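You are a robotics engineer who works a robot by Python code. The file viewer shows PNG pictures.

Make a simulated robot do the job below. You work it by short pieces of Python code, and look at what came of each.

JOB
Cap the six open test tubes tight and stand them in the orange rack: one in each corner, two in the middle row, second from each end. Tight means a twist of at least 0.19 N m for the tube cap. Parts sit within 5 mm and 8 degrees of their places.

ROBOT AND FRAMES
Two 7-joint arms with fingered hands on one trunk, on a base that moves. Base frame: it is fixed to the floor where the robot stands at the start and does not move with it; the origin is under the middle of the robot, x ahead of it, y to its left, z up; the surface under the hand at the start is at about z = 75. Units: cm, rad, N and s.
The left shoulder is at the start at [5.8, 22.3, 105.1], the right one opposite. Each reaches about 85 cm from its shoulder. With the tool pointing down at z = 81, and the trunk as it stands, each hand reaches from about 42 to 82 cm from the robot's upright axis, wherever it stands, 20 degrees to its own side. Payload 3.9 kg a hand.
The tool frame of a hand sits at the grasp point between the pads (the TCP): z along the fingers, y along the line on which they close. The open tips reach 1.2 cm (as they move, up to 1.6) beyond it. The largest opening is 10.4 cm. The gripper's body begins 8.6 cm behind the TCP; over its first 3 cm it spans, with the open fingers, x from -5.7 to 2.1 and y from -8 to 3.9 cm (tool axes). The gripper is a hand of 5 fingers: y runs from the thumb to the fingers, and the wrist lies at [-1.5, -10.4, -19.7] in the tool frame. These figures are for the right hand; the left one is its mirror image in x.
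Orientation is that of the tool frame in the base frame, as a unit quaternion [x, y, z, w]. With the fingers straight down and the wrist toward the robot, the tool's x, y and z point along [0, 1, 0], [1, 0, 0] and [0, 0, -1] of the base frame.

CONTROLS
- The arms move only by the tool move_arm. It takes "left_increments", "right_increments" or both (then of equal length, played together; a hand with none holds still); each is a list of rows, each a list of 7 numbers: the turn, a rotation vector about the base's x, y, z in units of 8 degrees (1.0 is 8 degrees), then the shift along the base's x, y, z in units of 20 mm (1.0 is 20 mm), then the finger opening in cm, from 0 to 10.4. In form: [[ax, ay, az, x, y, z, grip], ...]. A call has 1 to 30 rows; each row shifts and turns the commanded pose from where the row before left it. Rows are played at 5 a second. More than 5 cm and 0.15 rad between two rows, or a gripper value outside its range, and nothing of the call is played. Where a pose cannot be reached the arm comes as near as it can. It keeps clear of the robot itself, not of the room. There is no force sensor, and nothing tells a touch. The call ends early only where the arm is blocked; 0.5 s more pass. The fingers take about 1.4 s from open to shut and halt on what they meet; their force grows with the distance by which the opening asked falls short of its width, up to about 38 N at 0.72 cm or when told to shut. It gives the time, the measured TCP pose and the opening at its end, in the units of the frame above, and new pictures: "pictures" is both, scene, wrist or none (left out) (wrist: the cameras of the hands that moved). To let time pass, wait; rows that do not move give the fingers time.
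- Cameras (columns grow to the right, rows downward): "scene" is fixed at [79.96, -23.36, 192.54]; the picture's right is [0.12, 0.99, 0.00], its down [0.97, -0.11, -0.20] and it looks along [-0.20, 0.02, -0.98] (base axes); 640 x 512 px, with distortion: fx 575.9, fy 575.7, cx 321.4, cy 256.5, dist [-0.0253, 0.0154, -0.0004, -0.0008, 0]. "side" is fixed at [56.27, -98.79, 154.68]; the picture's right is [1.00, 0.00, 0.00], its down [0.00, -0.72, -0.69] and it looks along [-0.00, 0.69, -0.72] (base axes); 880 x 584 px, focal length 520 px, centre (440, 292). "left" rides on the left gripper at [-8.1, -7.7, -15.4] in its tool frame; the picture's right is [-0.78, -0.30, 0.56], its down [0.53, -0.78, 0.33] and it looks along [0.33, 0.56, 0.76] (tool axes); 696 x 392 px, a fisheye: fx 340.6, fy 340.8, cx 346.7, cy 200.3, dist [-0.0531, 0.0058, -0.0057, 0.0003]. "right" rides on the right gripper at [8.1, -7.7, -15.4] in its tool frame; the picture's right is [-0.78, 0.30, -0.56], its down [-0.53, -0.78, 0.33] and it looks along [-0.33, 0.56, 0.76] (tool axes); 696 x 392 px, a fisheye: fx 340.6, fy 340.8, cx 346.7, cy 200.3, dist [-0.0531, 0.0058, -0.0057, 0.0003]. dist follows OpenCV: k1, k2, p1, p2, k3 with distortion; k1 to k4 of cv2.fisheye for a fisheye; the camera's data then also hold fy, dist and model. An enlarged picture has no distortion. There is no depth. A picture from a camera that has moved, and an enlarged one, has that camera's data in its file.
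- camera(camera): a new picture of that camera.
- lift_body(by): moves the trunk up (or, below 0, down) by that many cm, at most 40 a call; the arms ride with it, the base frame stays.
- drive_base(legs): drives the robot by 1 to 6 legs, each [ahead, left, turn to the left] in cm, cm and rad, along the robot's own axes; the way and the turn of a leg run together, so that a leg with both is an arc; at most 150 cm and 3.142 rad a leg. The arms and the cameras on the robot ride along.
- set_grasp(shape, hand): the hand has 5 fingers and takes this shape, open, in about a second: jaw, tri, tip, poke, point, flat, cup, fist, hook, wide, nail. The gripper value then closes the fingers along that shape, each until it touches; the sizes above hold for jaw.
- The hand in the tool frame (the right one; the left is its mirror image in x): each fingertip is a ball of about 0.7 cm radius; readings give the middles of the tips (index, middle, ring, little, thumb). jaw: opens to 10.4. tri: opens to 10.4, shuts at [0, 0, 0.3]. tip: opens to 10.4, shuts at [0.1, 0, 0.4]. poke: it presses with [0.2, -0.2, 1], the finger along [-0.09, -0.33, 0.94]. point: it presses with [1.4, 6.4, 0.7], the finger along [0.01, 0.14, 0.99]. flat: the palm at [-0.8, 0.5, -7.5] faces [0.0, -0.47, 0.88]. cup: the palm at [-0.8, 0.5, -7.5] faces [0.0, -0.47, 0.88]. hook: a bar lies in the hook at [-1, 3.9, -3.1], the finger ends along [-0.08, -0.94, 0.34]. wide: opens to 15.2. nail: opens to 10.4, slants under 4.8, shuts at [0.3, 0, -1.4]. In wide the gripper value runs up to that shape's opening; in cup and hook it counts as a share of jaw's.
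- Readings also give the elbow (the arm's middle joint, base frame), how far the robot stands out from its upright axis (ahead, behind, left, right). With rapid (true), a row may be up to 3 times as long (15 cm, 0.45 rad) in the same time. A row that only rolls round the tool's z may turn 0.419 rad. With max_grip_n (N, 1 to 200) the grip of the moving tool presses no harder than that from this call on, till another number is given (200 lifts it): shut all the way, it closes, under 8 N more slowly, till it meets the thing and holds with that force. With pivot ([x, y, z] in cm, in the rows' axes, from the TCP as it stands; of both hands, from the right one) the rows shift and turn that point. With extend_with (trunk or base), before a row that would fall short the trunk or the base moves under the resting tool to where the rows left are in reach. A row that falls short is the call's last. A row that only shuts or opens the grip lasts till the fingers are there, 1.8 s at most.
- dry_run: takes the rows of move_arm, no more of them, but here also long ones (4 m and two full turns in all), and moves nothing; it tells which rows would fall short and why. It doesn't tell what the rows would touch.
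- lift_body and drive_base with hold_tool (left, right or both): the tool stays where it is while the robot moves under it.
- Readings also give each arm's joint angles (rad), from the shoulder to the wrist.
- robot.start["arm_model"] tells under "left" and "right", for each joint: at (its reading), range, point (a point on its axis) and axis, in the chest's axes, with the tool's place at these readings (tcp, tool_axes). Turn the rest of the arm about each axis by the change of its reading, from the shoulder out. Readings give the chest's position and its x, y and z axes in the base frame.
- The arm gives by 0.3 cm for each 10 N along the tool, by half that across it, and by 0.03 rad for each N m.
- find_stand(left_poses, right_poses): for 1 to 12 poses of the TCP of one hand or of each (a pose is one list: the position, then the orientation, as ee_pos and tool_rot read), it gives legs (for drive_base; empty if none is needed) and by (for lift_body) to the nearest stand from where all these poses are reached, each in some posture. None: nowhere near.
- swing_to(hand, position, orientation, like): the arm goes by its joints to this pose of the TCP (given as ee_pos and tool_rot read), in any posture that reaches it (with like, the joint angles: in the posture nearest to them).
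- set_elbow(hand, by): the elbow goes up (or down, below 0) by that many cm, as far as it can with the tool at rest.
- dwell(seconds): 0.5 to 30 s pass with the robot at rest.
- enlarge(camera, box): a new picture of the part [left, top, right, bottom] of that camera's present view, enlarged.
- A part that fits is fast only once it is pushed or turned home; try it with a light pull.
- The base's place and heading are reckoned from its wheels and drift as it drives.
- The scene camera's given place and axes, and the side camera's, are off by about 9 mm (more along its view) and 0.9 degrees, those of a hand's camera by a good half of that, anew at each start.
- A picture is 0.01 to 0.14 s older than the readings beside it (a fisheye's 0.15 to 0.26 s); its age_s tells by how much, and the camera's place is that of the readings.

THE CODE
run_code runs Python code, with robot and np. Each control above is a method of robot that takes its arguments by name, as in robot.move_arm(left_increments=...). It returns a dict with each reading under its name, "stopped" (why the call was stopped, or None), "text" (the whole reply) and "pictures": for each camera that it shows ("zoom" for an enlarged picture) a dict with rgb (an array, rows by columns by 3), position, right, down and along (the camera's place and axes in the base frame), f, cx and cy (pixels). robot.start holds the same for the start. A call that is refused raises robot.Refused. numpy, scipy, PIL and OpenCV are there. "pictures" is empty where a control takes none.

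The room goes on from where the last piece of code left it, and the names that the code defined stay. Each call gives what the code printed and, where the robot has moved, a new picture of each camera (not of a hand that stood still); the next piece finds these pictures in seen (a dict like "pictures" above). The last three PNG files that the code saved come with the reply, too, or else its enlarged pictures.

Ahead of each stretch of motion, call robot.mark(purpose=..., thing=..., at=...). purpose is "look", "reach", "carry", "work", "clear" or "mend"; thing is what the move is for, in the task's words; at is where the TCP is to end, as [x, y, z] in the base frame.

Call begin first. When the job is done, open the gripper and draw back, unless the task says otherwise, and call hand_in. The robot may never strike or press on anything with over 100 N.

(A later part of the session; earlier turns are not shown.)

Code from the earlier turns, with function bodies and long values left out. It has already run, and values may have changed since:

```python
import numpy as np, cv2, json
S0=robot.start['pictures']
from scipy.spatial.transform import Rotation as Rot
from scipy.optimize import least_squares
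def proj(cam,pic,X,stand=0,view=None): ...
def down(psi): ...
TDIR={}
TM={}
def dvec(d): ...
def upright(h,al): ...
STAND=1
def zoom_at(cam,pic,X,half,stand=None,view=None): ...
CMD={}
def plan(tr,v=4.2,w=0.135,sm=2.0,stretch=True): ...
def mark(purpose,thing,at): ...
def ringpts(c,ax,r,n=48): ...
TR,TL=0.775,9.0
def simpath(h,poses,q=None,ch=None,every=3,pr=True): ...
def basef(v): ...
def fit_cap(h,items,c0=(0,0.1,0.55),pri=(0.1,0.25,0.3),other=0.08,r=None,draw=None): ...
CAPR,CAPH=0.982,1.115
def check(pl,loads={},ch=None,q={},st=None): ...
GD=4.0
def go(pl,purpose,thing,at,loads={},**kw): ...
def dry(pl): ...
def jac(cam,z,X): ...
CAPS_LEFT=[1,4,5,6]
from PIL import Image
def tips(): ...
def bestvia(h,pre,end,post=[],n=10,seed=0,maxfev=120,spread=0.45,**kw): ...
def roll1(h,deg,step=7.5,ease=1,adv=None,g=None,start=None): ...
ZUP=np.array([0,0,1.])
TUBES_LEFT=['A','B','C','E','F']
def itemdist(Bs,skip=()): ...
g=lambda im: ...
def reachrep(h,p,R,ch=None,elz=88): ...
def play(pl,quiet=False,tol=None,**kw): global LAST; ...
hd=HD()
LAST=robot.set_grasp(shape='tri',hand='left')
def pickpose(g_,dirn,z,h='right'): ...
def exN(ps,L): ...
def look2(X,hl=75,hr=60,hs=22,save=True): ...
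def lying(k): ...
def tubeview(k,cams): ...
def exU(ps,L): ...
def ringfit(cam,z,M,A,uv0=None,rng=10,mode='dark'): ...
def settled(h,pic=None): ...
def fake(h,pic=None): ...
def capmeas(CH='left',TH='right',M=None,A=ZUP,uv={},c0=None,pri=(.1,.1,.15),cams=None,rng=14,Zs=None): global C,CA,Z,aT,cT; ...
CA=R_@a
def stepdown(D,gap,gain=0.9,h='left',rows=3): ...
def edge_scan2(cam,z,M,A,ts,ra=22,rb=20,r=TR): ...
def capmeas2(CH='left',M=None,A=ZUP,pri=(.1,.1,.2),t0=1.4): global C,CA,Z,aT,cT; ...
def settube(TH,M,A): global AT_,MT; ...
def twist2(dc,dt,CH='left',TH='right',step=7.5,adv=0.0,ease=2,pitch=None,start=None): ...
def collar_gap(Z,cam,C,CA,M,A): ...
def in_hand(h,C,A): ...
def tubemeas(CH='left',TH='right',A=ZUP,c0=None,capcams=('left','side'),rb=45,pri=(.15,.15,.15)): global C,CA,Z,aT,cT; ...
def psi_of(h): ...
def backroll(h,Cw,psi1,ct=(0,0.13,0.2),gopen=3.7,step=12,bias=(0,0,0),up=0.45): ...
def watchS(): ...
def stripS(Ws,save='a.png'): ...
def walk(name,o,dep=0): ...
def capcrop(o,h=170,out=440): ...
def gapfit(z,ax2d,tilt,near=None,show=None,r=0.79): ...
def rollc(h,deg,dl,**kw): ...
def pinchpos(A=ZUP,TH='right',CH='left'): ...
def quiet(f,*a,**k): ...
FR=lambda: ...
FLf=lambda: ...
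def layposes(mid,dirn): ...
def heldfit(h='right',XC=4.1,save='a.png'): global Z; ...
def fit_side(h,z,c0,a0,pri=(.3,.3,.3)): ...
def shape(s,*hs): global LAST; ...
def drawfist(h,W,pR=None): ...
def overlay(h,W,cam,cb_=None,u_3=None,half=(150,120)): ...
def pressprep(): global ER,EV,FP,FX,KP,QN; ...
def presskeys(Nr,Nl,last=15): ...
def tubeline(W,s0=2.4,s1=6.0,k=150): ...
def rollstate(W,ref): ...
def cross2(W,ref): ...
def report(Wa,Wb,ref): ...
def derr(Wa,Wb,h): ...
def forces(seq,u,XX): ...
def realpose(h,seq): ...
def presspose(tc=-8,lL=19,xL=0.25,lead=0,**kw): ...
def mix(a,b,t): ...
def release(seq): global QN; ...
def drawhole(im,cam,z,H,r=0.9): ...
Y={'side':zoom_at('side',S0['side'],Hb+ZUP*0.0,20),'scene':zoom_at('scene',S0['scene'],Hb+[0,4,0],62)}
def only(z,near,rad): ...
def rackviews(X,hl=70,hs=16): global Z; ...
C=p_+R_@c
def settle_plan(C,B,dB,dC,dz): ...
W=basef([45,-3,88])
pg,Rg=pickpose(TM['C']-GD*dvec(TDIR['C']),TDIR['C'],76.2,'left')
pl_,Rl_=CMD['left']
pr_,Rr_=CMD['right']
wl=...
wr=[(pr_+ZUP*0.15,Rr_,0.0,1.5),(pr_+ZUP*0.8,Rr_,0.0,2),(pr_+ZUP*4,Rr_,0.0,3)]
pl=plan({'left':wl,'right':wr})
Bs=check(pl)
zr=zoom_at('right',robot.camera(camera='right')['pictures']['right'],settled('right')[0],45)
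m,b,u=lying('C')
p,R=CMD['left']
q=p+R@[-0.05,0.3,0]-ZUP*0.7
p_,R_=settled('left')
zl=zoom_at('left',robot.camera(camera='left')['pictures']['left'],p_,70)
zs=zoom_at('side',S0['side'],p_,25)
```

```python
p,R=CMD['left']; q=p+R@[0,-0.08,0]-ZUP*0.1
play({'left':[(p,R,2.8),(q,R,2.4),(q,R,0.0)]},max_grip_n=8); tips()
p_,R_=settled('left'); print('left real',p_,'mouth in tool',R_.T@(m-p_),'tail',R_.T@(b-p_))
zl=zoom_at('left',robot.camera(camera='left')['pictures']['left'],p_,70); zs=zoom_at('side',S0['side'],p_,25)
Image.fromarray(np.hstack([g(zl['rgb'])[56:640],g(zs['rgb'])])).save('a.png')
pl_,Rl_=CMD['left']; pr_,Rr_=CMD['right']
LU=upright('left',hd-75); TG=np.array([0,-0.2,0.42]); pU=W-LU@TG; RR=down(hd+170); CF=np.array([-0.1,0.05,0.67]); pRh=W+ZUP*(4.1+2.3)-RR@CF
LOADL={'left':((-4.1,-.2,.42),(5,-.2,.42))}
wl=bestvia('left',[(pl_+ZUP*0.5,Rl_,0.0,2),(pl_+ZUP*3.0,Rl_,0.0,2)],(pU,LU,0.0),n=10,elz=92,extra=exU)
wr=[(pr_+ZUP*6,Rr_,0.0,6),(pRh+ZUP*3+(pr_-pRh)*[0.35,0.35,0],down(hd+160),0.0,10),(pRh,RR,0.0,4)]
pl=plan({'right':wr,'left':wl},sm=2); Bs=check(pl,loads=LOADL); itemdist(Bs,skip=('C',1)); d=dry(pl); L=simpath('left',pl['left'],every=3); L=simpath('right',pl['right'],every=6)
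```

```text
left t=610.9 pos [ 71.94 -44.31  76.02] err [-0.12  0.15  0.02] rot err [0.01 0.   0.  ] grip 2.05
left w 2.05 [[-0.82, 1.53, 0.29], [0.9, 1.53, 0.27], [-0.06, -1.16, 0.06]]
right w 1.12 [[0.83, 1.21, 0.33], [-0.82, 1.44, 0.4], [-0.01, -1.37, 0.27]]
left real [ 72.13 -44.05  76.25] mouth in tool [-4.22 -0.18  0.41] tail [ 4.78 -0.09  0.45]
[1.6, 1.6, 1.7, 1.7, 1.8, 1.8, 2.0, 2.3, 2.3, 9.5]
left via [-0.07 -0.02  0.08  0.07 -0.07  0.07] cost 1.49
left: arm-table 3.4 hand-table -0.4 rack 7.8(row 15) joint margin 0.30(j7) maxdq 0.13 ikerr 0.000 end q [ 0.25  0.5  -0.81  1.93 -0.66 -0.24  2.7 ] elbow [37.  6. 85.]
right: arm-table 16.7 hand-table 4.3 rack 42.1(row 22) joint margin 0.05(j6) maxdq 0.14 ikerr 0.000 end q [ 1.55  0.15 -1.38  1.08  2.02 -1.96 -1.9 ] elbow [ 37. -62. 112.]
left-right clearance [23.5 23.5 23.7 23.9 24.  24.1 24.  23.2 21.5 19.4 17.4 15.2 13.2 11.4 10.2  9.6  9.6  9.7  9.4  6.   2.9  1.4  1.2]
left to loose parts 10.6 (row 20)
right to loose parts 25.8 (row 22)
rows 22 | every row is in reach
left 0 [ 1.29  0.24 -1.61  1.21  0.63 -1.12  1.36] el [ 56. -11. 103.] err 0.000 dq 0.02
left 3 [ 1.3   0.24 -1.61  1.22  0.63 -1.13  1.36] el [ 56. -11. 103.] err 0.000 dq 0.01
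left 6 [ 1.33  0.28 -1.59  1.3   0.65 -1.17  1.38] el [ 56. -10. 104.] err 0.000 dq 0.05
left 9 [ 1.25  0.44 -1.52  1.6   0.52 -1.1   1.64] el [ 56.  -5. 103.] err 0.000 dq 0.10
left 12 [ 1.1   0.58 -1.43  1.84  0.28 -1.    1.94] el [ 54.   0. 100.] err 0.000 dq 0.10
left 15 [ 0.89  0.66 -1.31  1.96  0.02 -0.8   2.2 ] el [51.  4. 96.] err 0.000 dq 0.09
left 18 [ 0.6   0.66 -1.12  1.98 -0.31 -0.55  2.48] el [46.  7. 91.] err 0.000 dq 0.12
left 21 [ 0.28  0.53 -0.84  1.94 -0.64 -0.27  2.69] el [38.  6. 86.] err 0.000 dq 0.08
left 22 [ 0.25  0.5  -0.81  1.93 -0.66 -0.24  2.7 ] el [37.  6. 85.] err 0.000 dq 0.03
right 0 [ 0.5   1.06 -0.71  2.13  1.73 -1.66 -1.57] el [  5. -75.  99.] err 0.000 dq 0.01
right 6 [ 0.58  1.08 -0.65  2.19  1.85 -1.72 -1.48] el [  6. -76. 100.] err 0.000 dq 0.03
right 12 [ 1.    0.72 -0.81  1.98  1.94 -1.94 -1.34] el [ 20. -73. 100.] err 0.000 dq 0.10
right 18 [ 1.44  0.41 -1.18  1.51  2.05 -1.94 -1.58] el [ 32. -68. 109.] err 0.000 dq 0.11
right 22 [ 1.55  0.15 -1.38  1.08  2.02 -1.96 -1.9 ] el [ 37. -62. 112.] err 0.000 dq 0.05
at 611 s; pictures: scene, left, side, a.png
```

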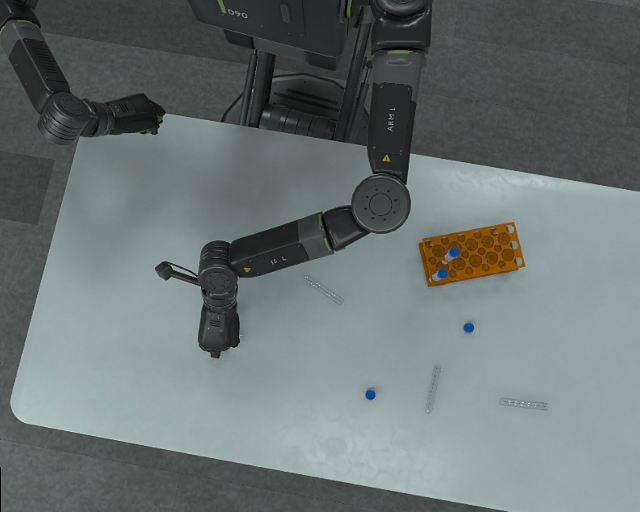

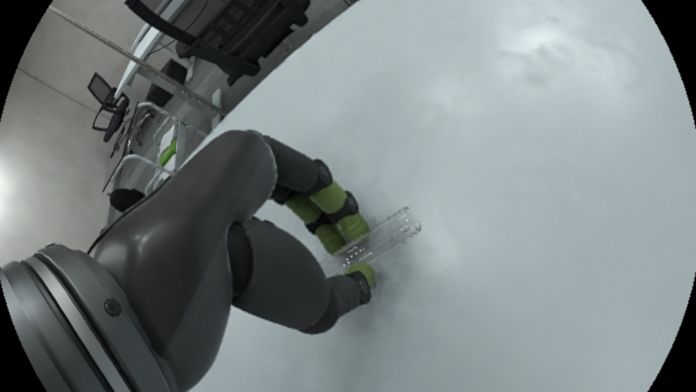

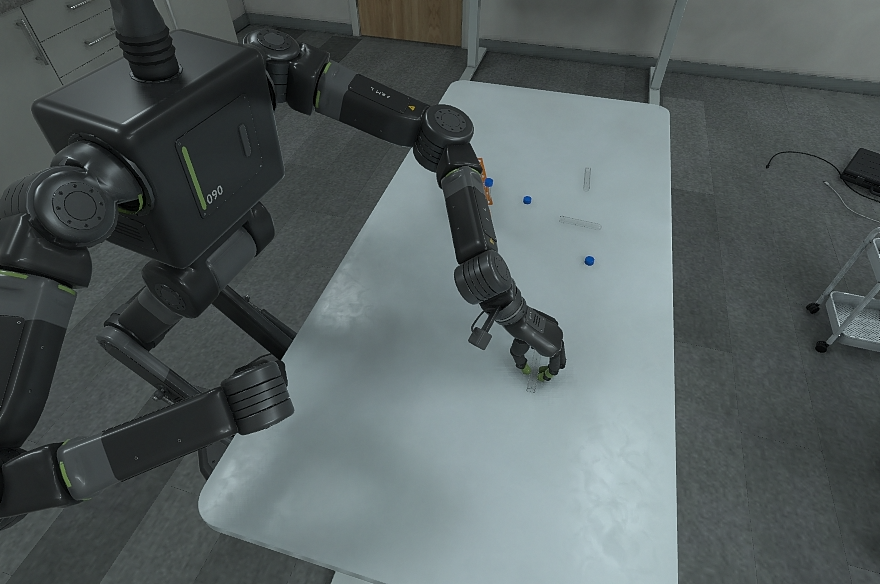

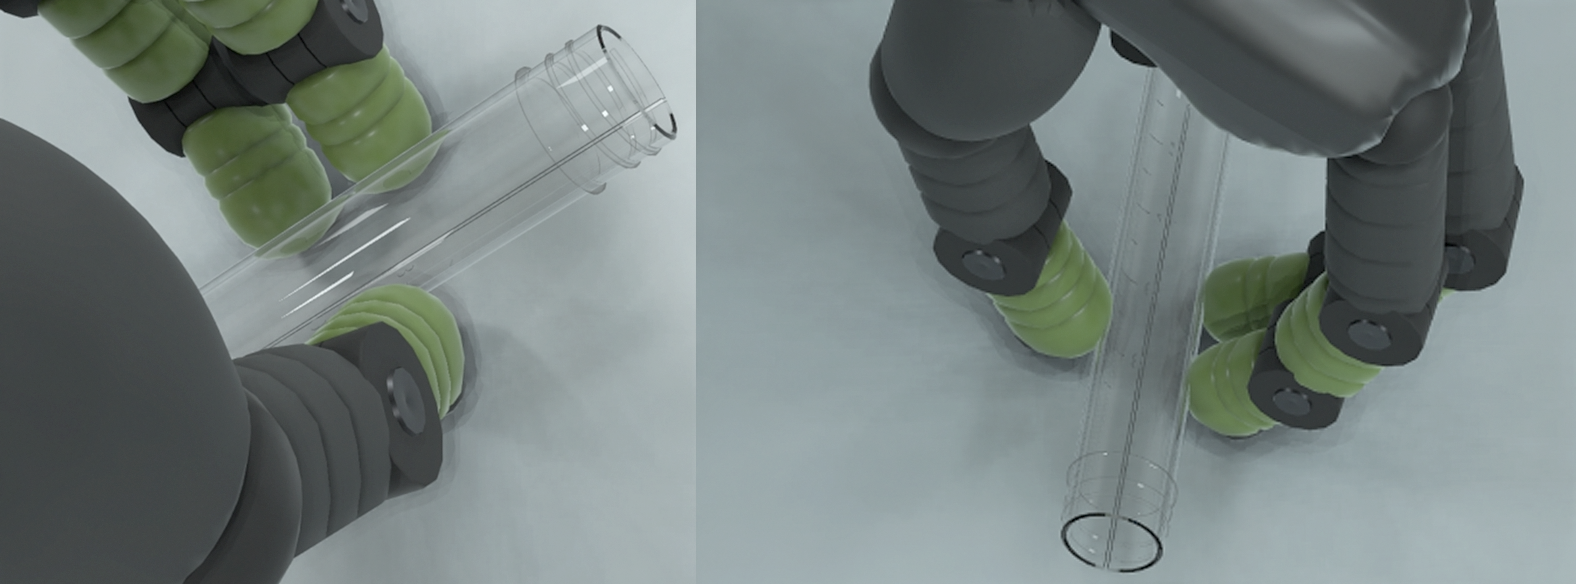

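```python
p,R=CMD['left']; q=p+ZUP*0.15
play({'left':[(p,R,0.0),(q,R,0.0),(q,R,0.0),(q,R,0.0)]}); tips()
p_,R_=settled('left'); print('left real',p_)
zl=zoom_at('left',robot.camera(camera='left')['pictures']['left'],p_,70); zs=zoom_at('side',S0['side'],p_,25)
Image.fromarray(np.hstack([g(zl['rgb'])[56:640],g(zs['rgb'])])).save('a.png')
```

```text
left t=611.7 pos [ 71.92 -44.3   76.07] err [-0.14  0.16 -0.08] rot err [0.01 0.   0.  ] grip 1.74
left w 1.74 [[-0.85, 1.4, 0.3], [0.93, 1.41, 0.29], [-0.09, -1.18, 0.19]]
right w 1.12 [[0.83, 1.21, 0.33], [-0.82, 1.44, 0.4], [-0.01, -1.37, 0.27]]
left real [ 72.11 -44.04  76.3 ]
at 612 s; pictures: scene, left, side, a.png
```

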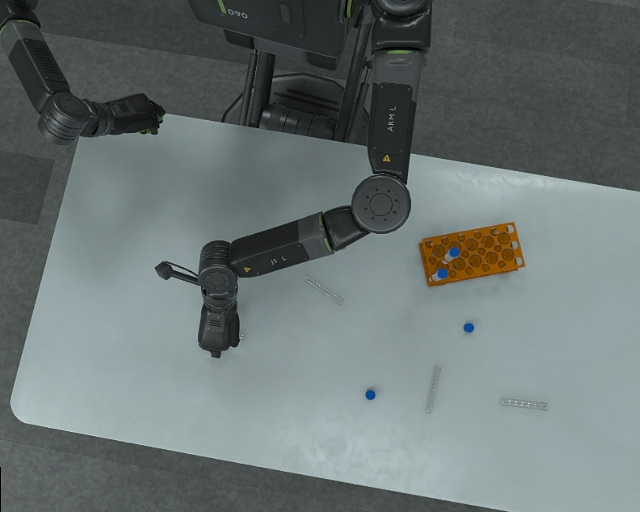

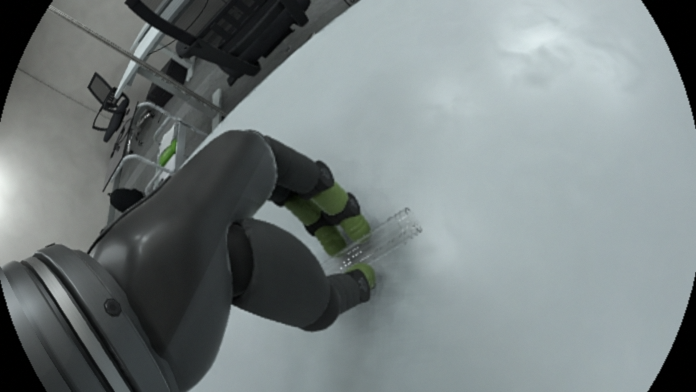

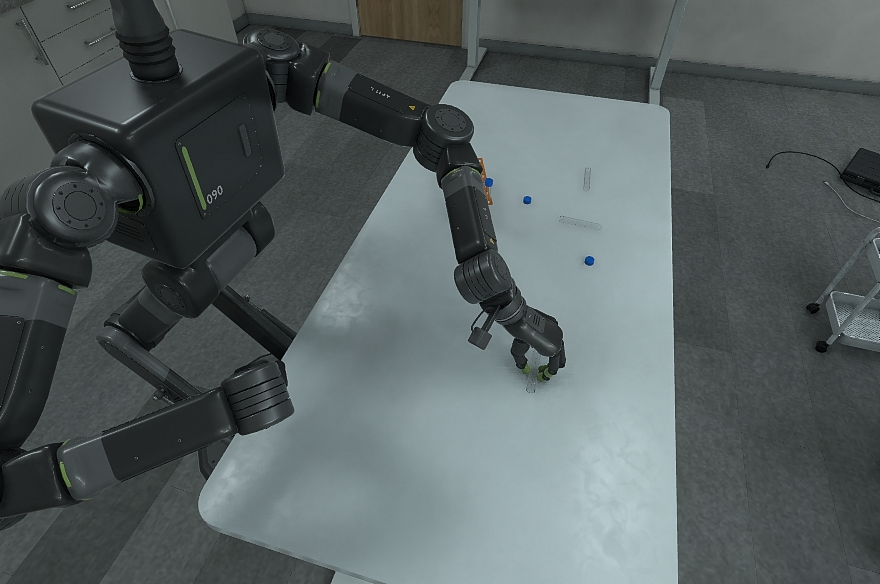

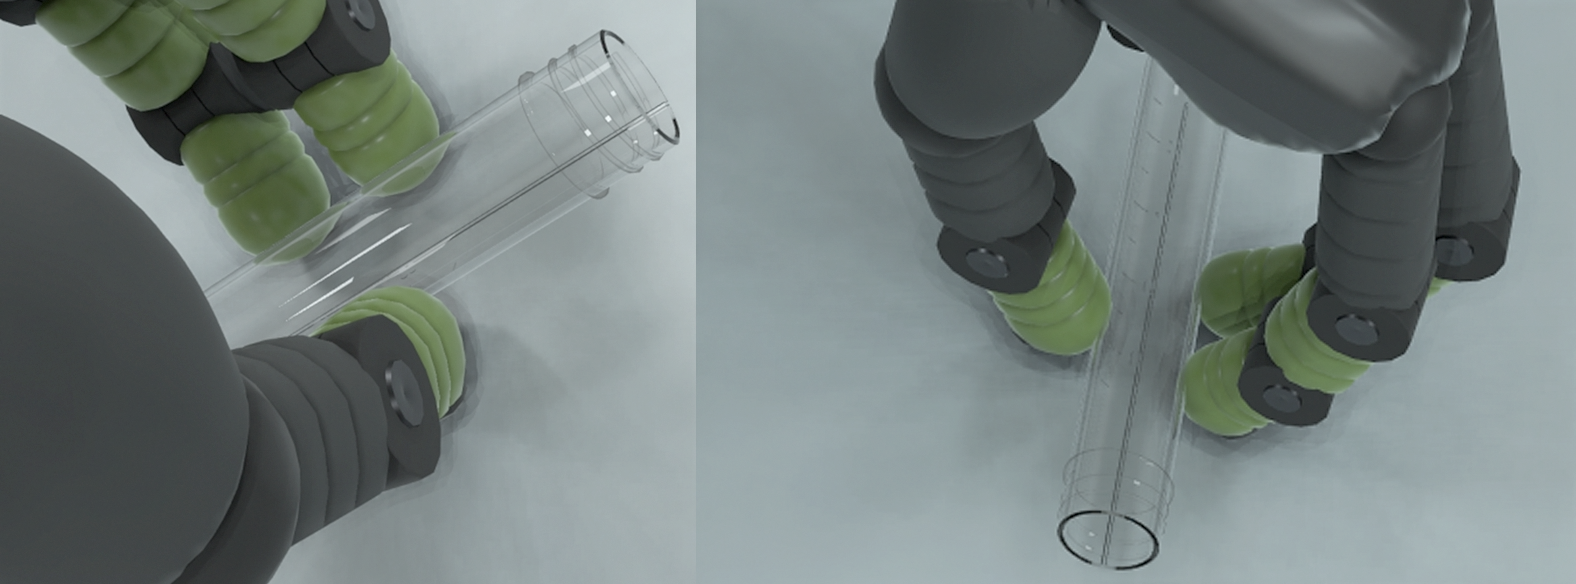

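```python
pl_,Rl_=CMD['left']; pr_,Rr_=CMD['right']; TG=np.array([0,0.0,0.4]); opts={}
for Wb,al in (([45,-3,89],-95),([45,-3,89],-115),([45,-3,89],-130),([44,0,89],-115)):
    Wx=basef(Wb); LU=upright('left',hd+al); pU=Wx-LU@TG
    wl=quiet(bestvia,'left',[(pl_+ZUP*0.5,Rl_,0.0,2),(pl_+ZUP*3.0,Rl_,0.0,2)],(pU,LU,0.0),n=8,elz=92,extra=exU)
    pl=plan({'left':wl},sm=2); print(Wb,al); Bs=check(pl,loads=LOADL); opts[(Wb[1],al)]=wl
```

```text
[45, -3, 89] -95
left: arm-table 8.0 hand-table -0.3 rack 8.7(row 18) joint margin 0.64(j2) maxdq 0.14 ikerr 0.000 end q [ 0.65  0.71 -1.14  1.79  0.49  0.13  1.89] elbow [47.  7. 93.]
left-right clearance [23.5 23.4 23.4 23.3 23.1 22.9 23.1 23.7 24.6 25.8 27.  28.4 28.  26.8 25.7 24.7 23.6 22.6 22.3]
[45, -3, 89] -115
left: arm-table 8.0 hand-table -0.3 rack 9.4(row 12) joint margin 0.57(j3) maxdq 0.16 ikerr 0.000 end q [ 1.34  0.63 -1.99  1.51  0.75  0.68  2.03] elbow [ 56.   1. 105.]
left-right clearance [23.5 23.4 23.4 23.3 23.1 22.9 22.9 23.4 24.3 25.6 26.9 27.8 28.6 27.6 26.6 25.7 24.9 24.2 23.5 23.  22.7]
[45, -3, 89] -130
left: arm-table 8.0 hand-table -0.3 rack 7.1(row 16) joint margin 0.49(j5) maxdq 0.17 ikerr 0.000 end q [ 0.76  0.42 -0.87  1.23  2.37 -1.07 -0.08] elbow [49. -2. 91.]
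left-right clearance [23.5 23.4 23.4 23.3 23.1 23.1 23.6 24.8 26.3 28.  29.8 29.2 28.  27.  26.  25.2 24.4 23.7 23.1 22.9]
[44, 0, 89] -115
left: arm-table 8.0 hand-table -0.3 rack 9.6(row 12) joint margin 0.57(j3) maxdq 0.16 ikerr 0.000 end q [ 1.33  0.71 -1.99  1.55  0.7   0.71  2.06] elbow [ 56.   4. 105.]
left-right clearance [23.5 23.4 23.4 23.3 23.1 22.9 23.  23.7 24.8 26.2 27.6 28.6 29.3 28.3 27.5 26.7 26.  25.5 25.  24.4 24.2]
at 612 s; pictures: none, as the robot has not moved
```

```python
W=basef([45,-4,88.5]); LU=upright('left',hd-78); pU=W-LU@TG
wl=quiet(bestvia,'left',[(pl_+ZUP*0.15,Rl_,0.0,1),(pl_+ZUP*0.6,Rl_,0.0,2),(pl_+ZUP*3.0,Rl_,0.0,2)],(pU,LU,0.0),n=8,elz=92,extra=exN)
CT=np.array([-0.1,0.05,0.67])
for psi0 in (175,165):
    RR=down(hd+psi0); pRh=W+ZUP*(4.15+2.3)-RR@CT
    wr=[(pr_+ZUP*6,Rr_,0.0,7),(pRh+ZUP*3+(pr_-pRh)*[0.35,0.35,0],down(hd+psi0-15),0.0,10),(pRh,RR,0.0,4)]
    pl=plan({'right':wr,'left':wl},sm=2); Bs=check(pl,loads=LOADL)
    ro=roll1('right',psi0+45,start=(pRh-ZUP*1.8,RR)); p2={'right':pl['right']+ro,'left':pl['left']+[pl['left'][-1]]*len(ro)}
    Bs=check(p2,loads=LOADL); d=dry(p2)
print(d['text'][:1500])
```

```text
left: arm-table 4.1 hand-table -0.3 rack 7.6(row 16) joint margin 0.30(j7) maxdq 0.13 ikerr 0.000 end q [ 0.31  0.52 -0.86  1.92 -0.62 -0.22  2.7 ] elbow [39.  6. 86.]
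right: arm-table 16.8 hand-table 4.3 rack 43.2(row 23) joint margin 0.05(j6) maxdq 0.14 ikerr 0.000 end q [ 1.62  0.16 -1.49  1.08  2.09 -1.96 -2.01] elbow [ 37. -62. 113.]
left-right clearance [23.5 23.5 23.6 23.8 24.  24.1 24.1 24.  23.4 21.8 19.9 18.1 16.1 14.2 12.2 10.7  9.9  9.6  9.7  9.8  6.3  3.   1.4  1.2]
left: arm-table 4.1 hand-table -0.3 rack 7.6(row 16) joint margin 0.30(j7) maxdq 0.13 ikerr 0.000 end q [ 0.31  0.52 -0.86  1.92 -0.62 -0.22  2.7 ] elbow [39.  6. 86.]
right: arm-table 16.8 hand-table 4.3 rack 39.2(row 53) joint margin 0.05(j6) maxdq 0.22 ikerr 0.000 end q [ 1.72  0.21 -1.67  1.82  1.17 -1.93  2.31] elbow [ 36. -63. 116.]
left-right clearance [23.5 23.5 23.6 23.8 24.  24.1 24.1 24.  23.4 21.8 19.9 18.1 16.1 14.2 12.2 10.7  9.9  9.6  9.7  9.8  6.3  3.   1.4  1.2 -0.1 -0.1 -0.1 -0.1 -0.1 -0.1 -0.1 -0.1 -0.1 -0.2 -0.2 -0.2 -0.2 -0.3 -0.3 -0.3 -0.3 -0.3 -0.3
 -0.4 -0.4 -0.4 -0.4 -0.4 -0.4 -0.4 -0.4 -0.3 -0.3 -0.3 -0.3 -0.3]
rows 55 | every row is in reach
left: arm-table 4.1 hand-table -0.3 rack 7.6(row 16) joint margin 0.30(j7) maxdq 0.13 ikerr 0.000 end q [ 0.31  0.52 -0.86  1.92 -0.62 -0.22  2.7 ] elbow [39.  6. 86.]
right: arm-table 16.9 hand-table 4.3 rack 43.3(row 23) joint margin 0.05(j6) maxdq 0.14 ikerr 0.000 end q [ 1.52  0.2  -1.3   1.13  2.   -1.96 -1.81] elbow [ 36. -63. 111.]
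left-right clearance [23.5 23.5 23.6 23.8 24.  24.1 24.1 24.  23.4 22.  20.1 18.3 16.2 14.  12.  10.5  9.7  9.7  9.9 10.2  6.5  3.1  1.5  1.2]
left: arm-table 4.1 hand-table -0.3 rack 7.6(row 16) joint margin 0.30(j7) maxdq 0.13 ikerr 0.000 end q [ 0.31  0.52 -0.86  1.92 -0.62 -0.22  2.7 ] elbow [39.  6. 86.]
right: arm-table 16.9 hand-table 4.3 rack 39.3(row 51) joint margin 0.05(j6) maxdq 0.20 ikerr 0.000 end q [ 1.7   0.21 -1.65  1.82  1.15 -1.95  2.31] elbow [ 36. -63. 116.]
left-right clearance [23.5 23.5 23.6 23.8 24.  24.1 24.1 24.  23.4 22.  20.1 18.3 16.2 14.  12.  10.5  9.7  9.7  9.9 10.2  6.5  3.1  1.5  1.2 -0.1 -0.1 -0.1 -0.1 -0.1 -0.1 -0.1 -0.1 -0.2 -0.2 -0.2 -0.2 -0.3 -0.3 -0.3 -0.3 -0.3 -0.4 -0.4
 -0.4 -0.4 -0.4 -0.4 -0.4 -0.4 -0.3 -0.3 -0.3 -0.3 -0.3]
rows 53 | every row is in reach
every row is in reach
left fingertips at the last pose, as now bent (base frame): [[55.3, -45.0, 89.3], [55.3, -45.0, 87.6], [54.6, -38.0, 86.0], [54.6, -37.4, 84.8], [52.8, -44.5, 88.5]]
right fingertips at the last pose, as now bent (base frame): [[55.3, -45.7, 93.1], [53.8, -46.6, 93.1], [51.5, -45.5, 99.9], [50.3, -45.8, 100.5], [53.5, -43.7, 93.2]]
at 612 s; pictures: scene, side
```

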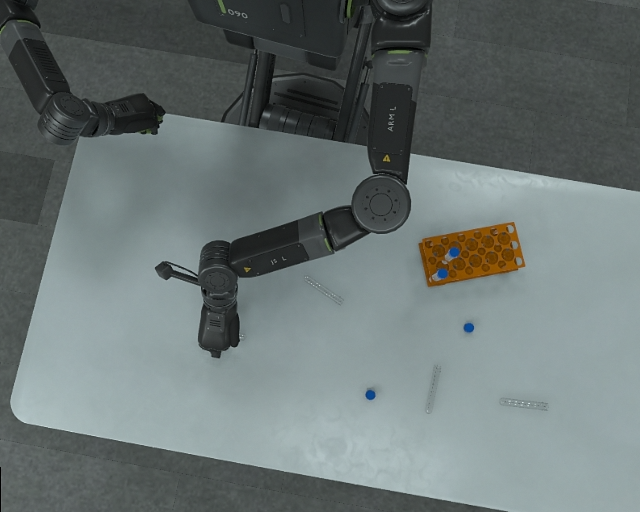

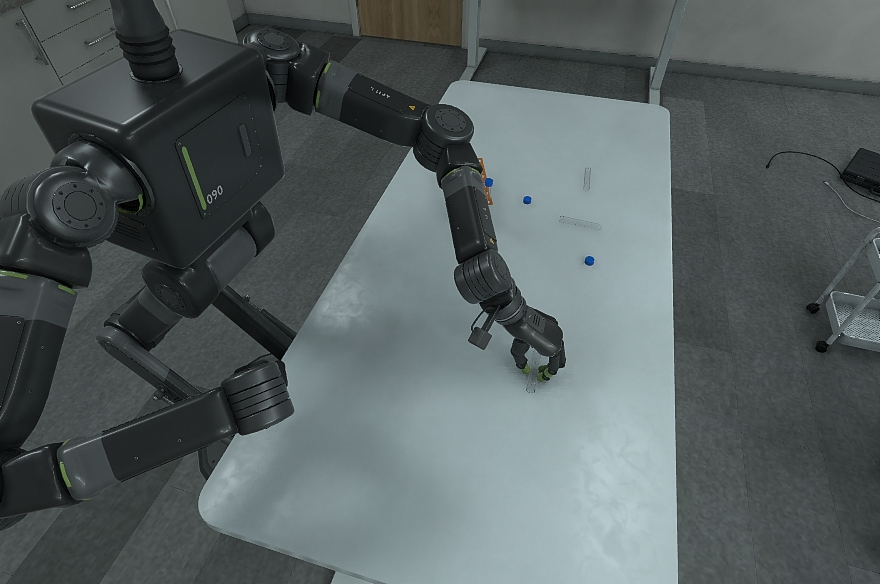

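```python
psi0=170; RR=down(hd+psi0); pRh=W+ZUP*(4.2+2.3)-RR@CT
wr=[(pr_+ZUP*6,Rr_,0.0,7),(pRh+ZUP*3+(pr_-pRh)*[0.35,0.35,0],down(hd+psi0-15),0.0,10),(pRh,RR,0.0,4)]
pl=plan({'right':wr,'left':wl},sm=2); k=next(i for i,x in enumerate(pl['left']) if x[0][2]>pl_[2]+1.0); print(k,len(pl['left']))
TUBES_LEFT.remove('C'); CAPS_LEFT.remove(1)
go({h:v[:k+1] for h,v in pl.items()},'carry','test tube and its cap',pU); tips()
F=np.array(LAST['left_fingertips']); gap=(F[0,1]+F[1,1])/2-F[4,1]; print(gap); assert 2.4<gap<2.9
play({h:v[k:] for h,v in pl.items()}); tips(); print(LAST['left_joint angles'],LAST['right_joint angles'],LAST['left_elbow'],LAST['right_elbow'])
p_,R_=settled('left'); M=p_+R_@(TG+[-4.2,0,0]); A=-R_[:,0]
Z=look2(M+ZUP*0.8,hl=70,hr=70,hs=16)
```

```text
6 24
rows 6 | every row is in reach
right t=613.3 pos [ 27.01 -55.53  84.5 ] err [-0.17 -0.04 -0.23] rot err [ 0.  0. -0.] grip 1.12
left t=613.3 pos [ 71.83 -44.35  78.13] err [-0.23  0.11  0.17] rot err [0. 0. 0.] grip 1.73
left w 1.73 [[-0.85, 1.4, 0.3], [0.93, 1.41, 0.29], [-0.09, -1.18, 0.19]]
right w 1.12 [[0.83, 1.21, 0.33], [-0.82, 1.44, 0.4], [-0.01, -1.37, 0.27]]
2.585
right t=617.8 pos [ 53.83 -45.11  95.61] err [-0.25 -0.01 -0.06] rot err [ 0.    0.   -0.01] grip 1.03
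left t=617.8 pos [ 53.99 -44.63  88.65] err [-0.17 -0.04  0.15] rot err [ 0.  0. -0.] grip 1.61
left w 1.61 [[-0.85, 1.4, 0.3], [0.93, 1.41, 0.29], [0.09, -1.24, 0.19]]
right w 1.03 [[0.83, 1.21, 0.33], [-0.82, 1.44, 0.4], [0.0, -1.51, 0.37]]
[0.279, 0.504, -0.831, 1.937, -0.527, -0.218, 2.587] [1.639, 0.211, -1.524, 1.145, 2.152, -1.88, -1.927] [37.84, 5.31, 85.2] [35.74, -63.13, 114.02]
at 618 s; pictures: scene, right, left, side, a.png, b.png
```

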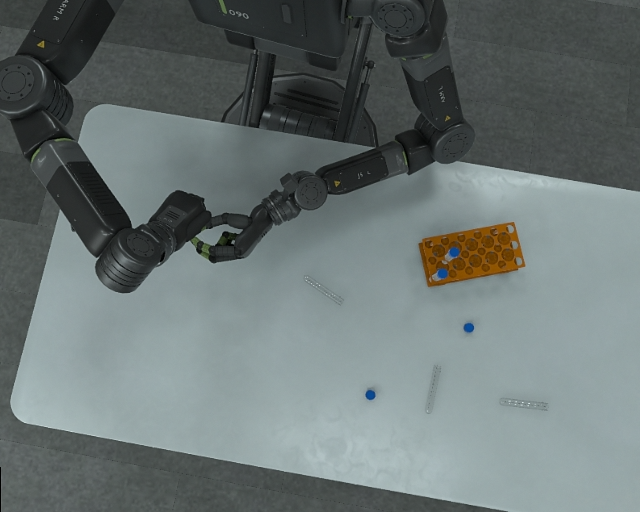

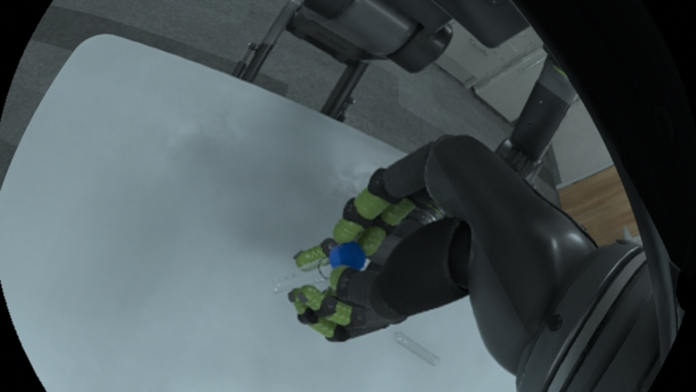

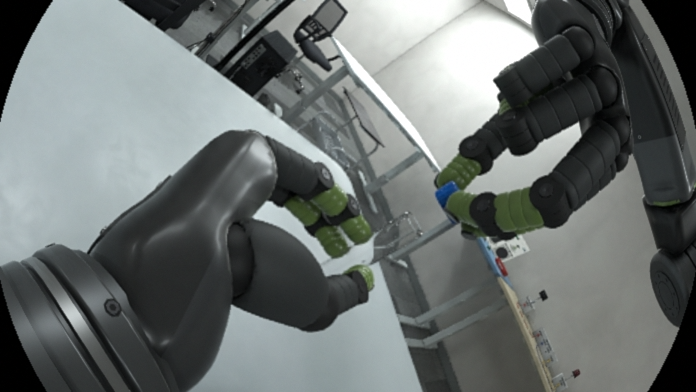

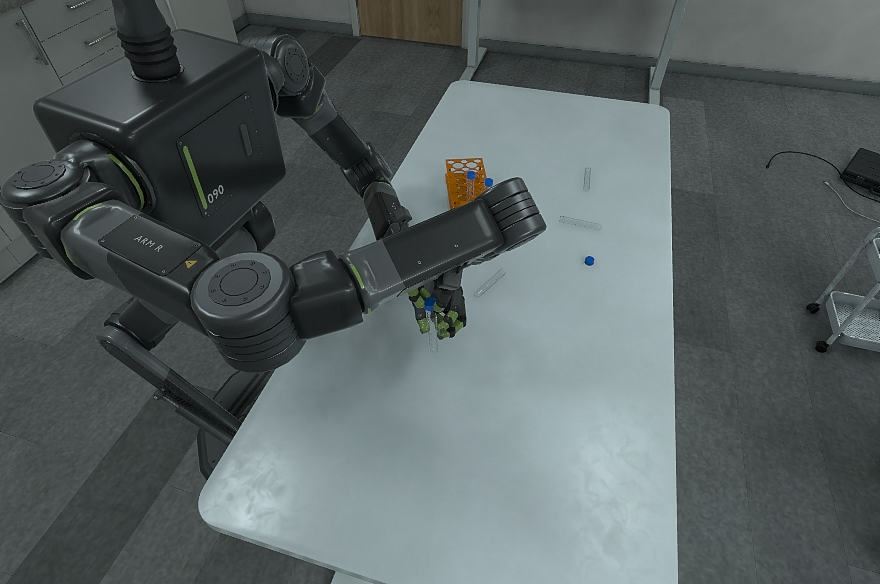

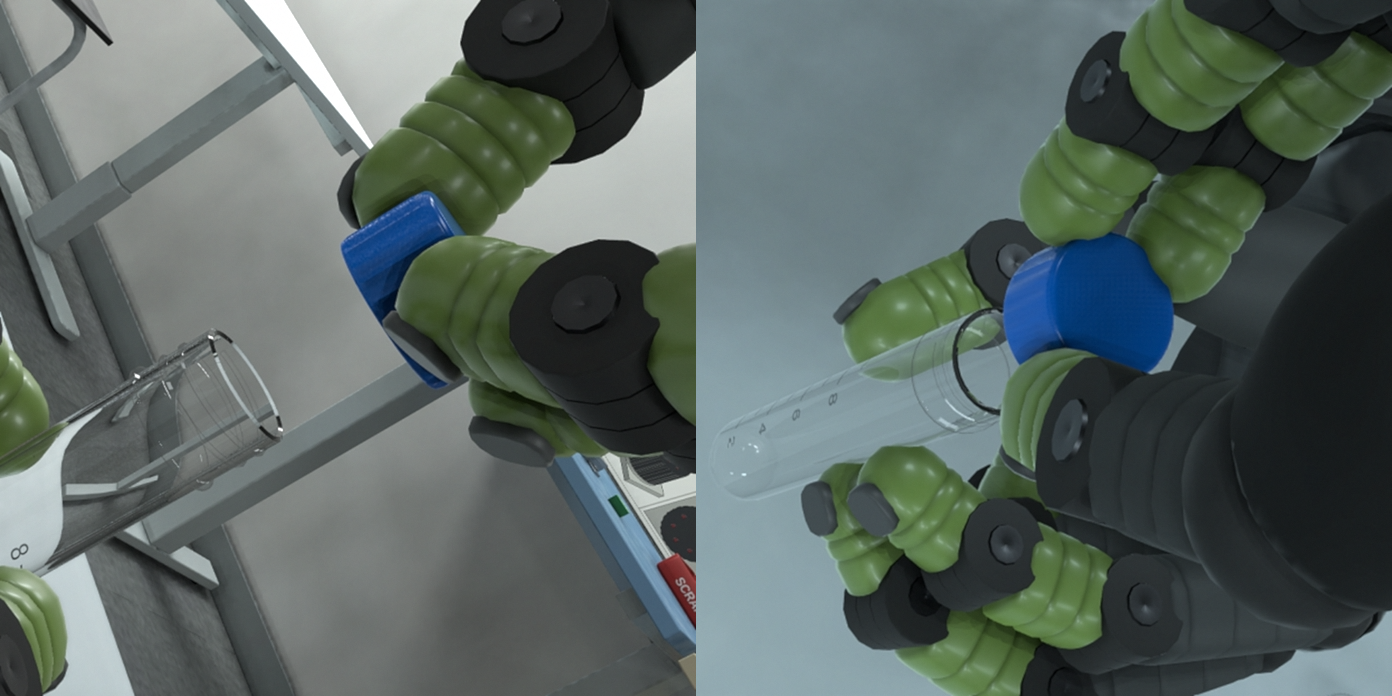

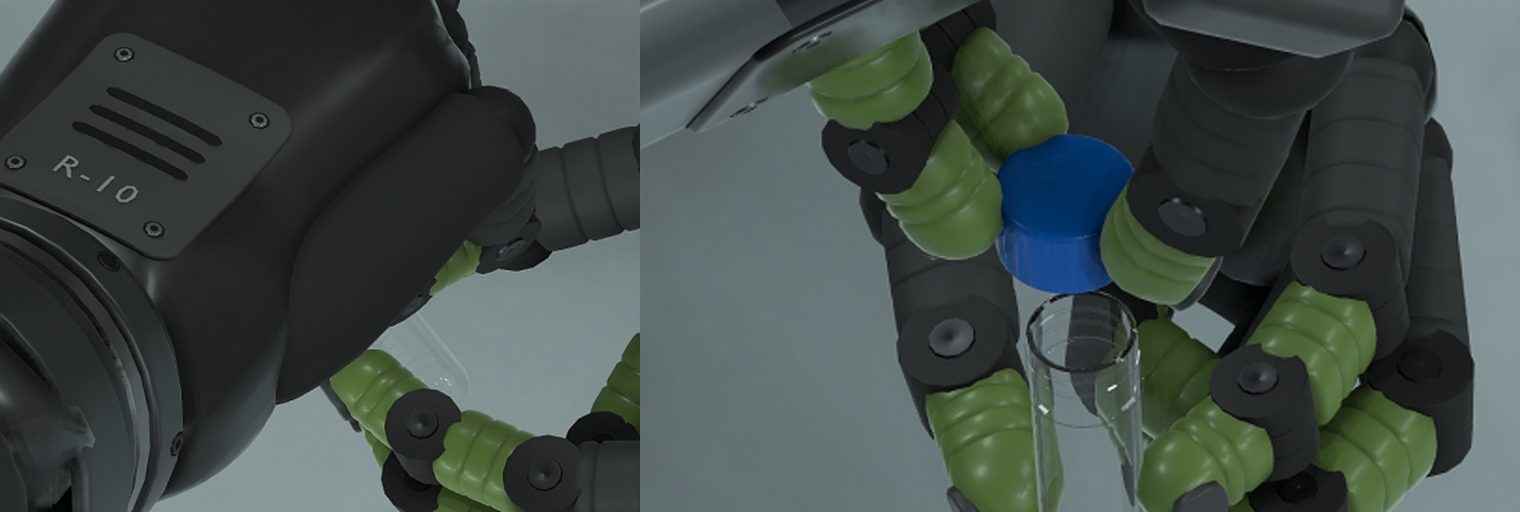

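```python
print({k:proj(k,Z[k],M,STAND)[0] for k in('left','right','side')})
cT=CT.copy()
D,man=capmeas('right','left',M,A,uv={'left':(247,385),'right':(299,361),'side':(444,332+36)},Zs=Z,pri=(.15,.15,.15)); print(man)
```

```text
{'left': array([259.  , 376.83]), 'right': array([322.64, 340.81]), 'side': array([445.23, 336.44])}
cap centre [-0.1  -0.02  0.58] +- [0.02 0.02 0.05] tilt deg (x,y) [0.5 1.2] +- [0.5 0.4] shifts [ 0.12  0.06  0.    0.   -0.22  0.02] cost 23.1
left cap shift [8.7 4.4] ring shift [-14.5   7.7]
right cap shift [-0.   0.2] ring shift [-18.1  19.7]
side cap shift [-16.7   1.6] ring shift [-3.2 31.6]
correction [-0.19  0.23  0.28] resid px [ 1.   0.8  4.3  1.1 -0.4  4.3] | rim - mouth [-0.16  0.    1.83] gap 1.83 lateral [-0.17  0.01  0.  ]
{('left', 'ring'): array([-14.5 ,   7.67]), ('right', 'ring'): array([-18.14,  19.69]), ('side', 'ring'): array([-3.23, 31.56])}
at 618 s; pictures: a.png
```

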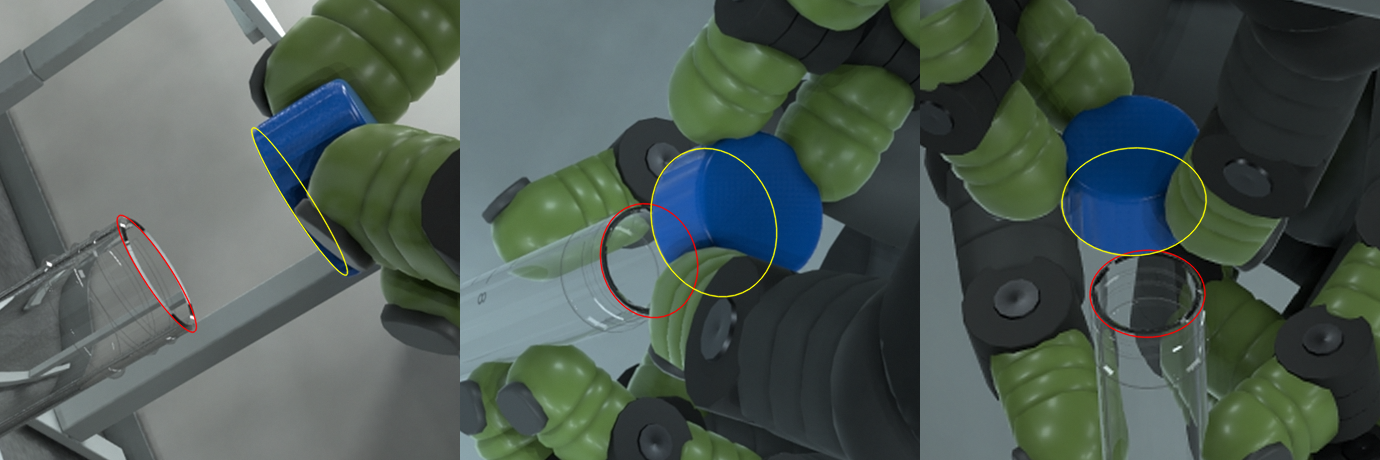

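```python
Mw=C-CA*CAPH/2-D; print('mouth',Mw,'cap axis',np.degrees(CA[:2]),'nominal tube axis',np.degrees(A[:2]))
def tubeaxis(Mw,A,end='ring'):
    global Y
    Y={k:zoom_at(k,robot.camera(camera=k)['pictures'][k],Mw-A*3.0,70) for k in('left','right')}; Y['side']=zoom_at('side',S0['side'],Mw-A*4.3,30)
    e1=np.cross([0,1,0],A); e1/=np.linalg.norm(e1); e2=np.cross(A,e1); ts=np.arange(0.3 if end=='ring' else 1.2,8.3,0.04); Jt=[];bt=[];ims=[]
    for cam in('left','right','side'):
        z=Y[cam]; n,a,b,E=edge_scan2(cam,z,Mw,A,ts,ra=20,rb=40); J=n@jac(cam,z,Mw-A*ts[-1]); Jt.append([-J@e1*ts[-1],-J@e2*ts[-1]]); bt.append(b); print(cam,a,b,end=' | ')
        im=g(z['rgb'].copy())
        for e in E:
            for q in e[::6]: cv2.circle(im,tuple(np.round(q).astype(int)),1,(255,0,0),-1)
        ims.append(cv2.resize(im,(584,584)) if cam!='side' else im[:,148:732])
    y=np.linalg.lstsq(np.array(Jt),np.array(bt),rcond=None)[0]; A2=A+y[0]*e1+y[1]*e2; A2/=np.linalg.norm(A2)
    print('tube axis deg',np.degrees(A2[:2]).round(1),'resid',(np.array(Jt)@y-bt).round(1)); Image.fromarray(np.hstack(ims)).save('a.png'); return A2
A2=tubeaxis(Mw,A); in_hand('left',Mw,A2)
```

```text
mouth [ 54.31 -45.08  92.69] cap axis [-1.19  0.16] nominal tube axis [ 0.33 -0.13]
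left 10.25 -13.5 | right 3.25 9.0 | side -20.25 22.5 | tube axis deg [-2.3  5.1] resid [ 1.6  3.4 -1.1]
tube in left [0.   0.47 0.91] axis [-0.99 -0.06 -0.08] cap at x=-3.92
at 618 s; pictures: a.png
```

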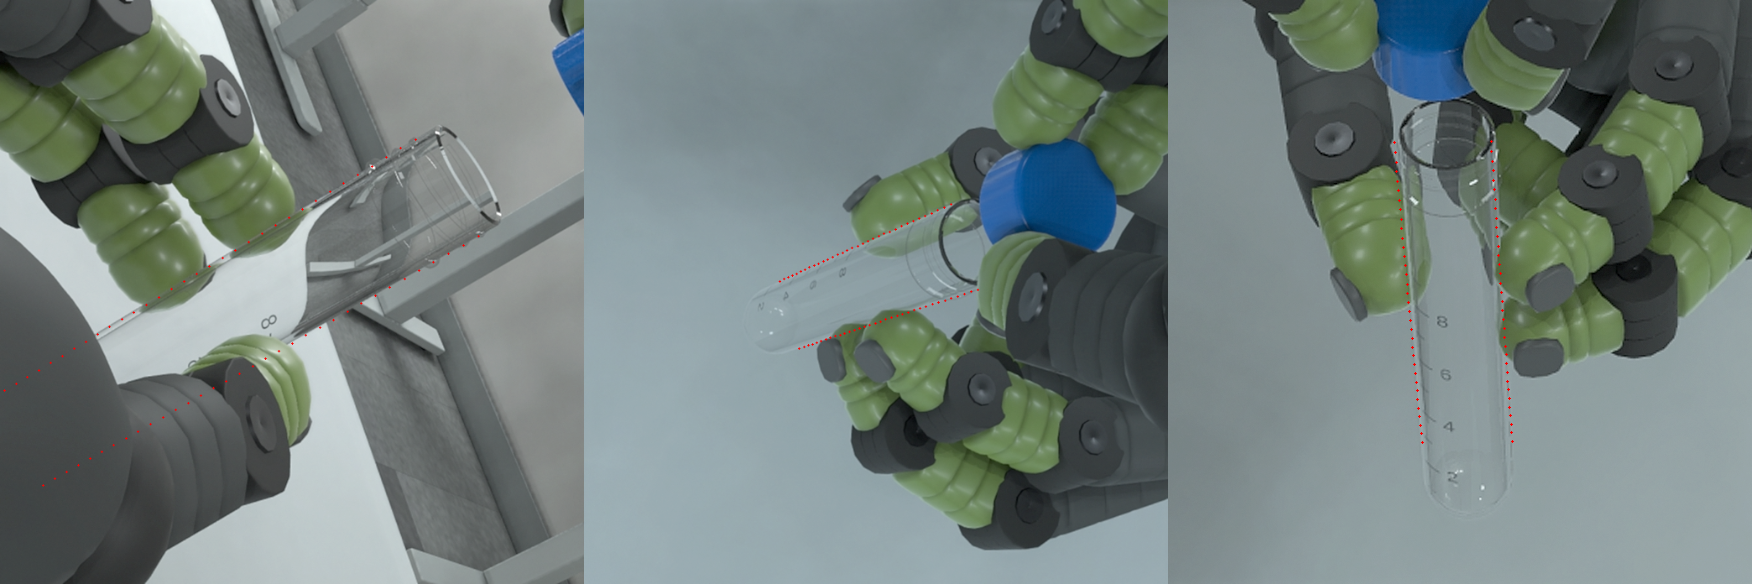

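```python
k=696/584
for cam,um,ut in(('right',(393*k,241*k),(195*k,318*k)),('side',(427,135),(448,471))):
    s=np.array(um)-proj(cam,Y[cam],Mw,STAND)[0]
    def f(x): a=np.array([x[0],x[1],1]); a/=np.linalg.norm(a); return proj(cam,Y[cam],Mw-a*TL,STAND)[0]+s-ut
    print(cam,np.degrees(least_squares(f,[0,0]).x))
zl=zoom_at('left',robot.camera(camera='left')['pictures']['left'],Mw,22); ims=[]
for a in (A,A2):
    s=ringfit('left',zl,Mw,a,None,60); im=g(zl['rgb'].copy())
    for q in proj('left',zl,ringpts(Mw,a,TR,60),STAND)+s: cv2.circle(im,tuple(np.round(q).astype(int)),1,(255,0,0),-1)
    ims.append(im)
Image.fromarray(np.hstack(ims)).save('a.png')
```

```text
right [-0.89 -0.21]
side [-1.6  -0.59]
at 618 s; pictures: a.png
```

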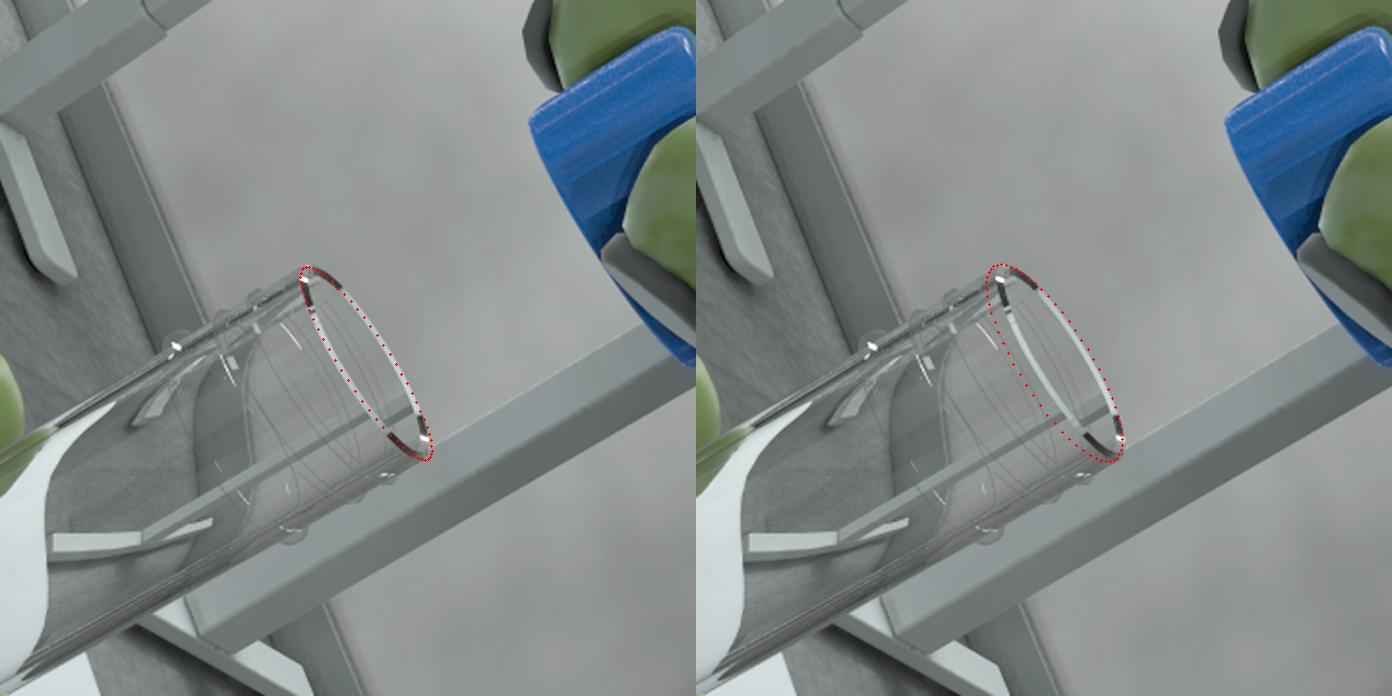

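```python
A=np.array([-0.02,0.0,1]); A/=np.linalg.norm(A)
pl=stepdown(D,0.45,h='right'); mark('work','tube cap',pl['right'][-1][0]); r=play(pl); tips()
man0=man; Z=look2(Mw+ZUP*0.8,hl=70,hr=70,hs=16,save=False)
D,man=capmeas('right','left',Mw,A,Zs=Z,rng=24); print(man)
```

```text
right t=618.9 pos [ 53.84 -45.16  94.15] err [-0.38 -0.06 -0.14] rot err [-0.    0.   -0.01] grip 1.03
left w 1.46 [[-0.87, 1.39, 0.42], [0.88, 1.36, 0.35], [-0.02, -1.19, 0.2]]
right w 1.03 [[0.83, 1.21, 0.33], [-0.82, 1.44, 0.4], [0.0, -1.51, 0.37]]
cap centre [ 0.15 -0.27  0.04] +- [0.06 0.06 0.11] tilt deg (x,y) [-28.   -7.8] +- [1.6 1.4] shifts [ 0.11 -0.21 -0.    0.   -0.36  0.2 ] cost 1896.5
left cap shift [  3.1 -25.5] ring shift [12.  7.]
right cap shift [0.4 0.8] ring shift [-2. -2.]
side cap shift [-31.8  20.3] ring shift [-15.   4.]
correction [ 0.1  -0.07  0.04] resid px [  9.2  24.4  -4.2   4.8  24.1 -14.1] | rim - mouth [ 0.04 -0.58  1.06] gap 1.05 lateral [ 0.06 -0.58  0.  ]
{('left', 'ring'): array([12.,  7.]), ('right', 'ring'): array([-2., -2.]), ('side', 'ring'): array([-15.,   4.])}
at 619 s; pictures: scene, right, side, a.png
```

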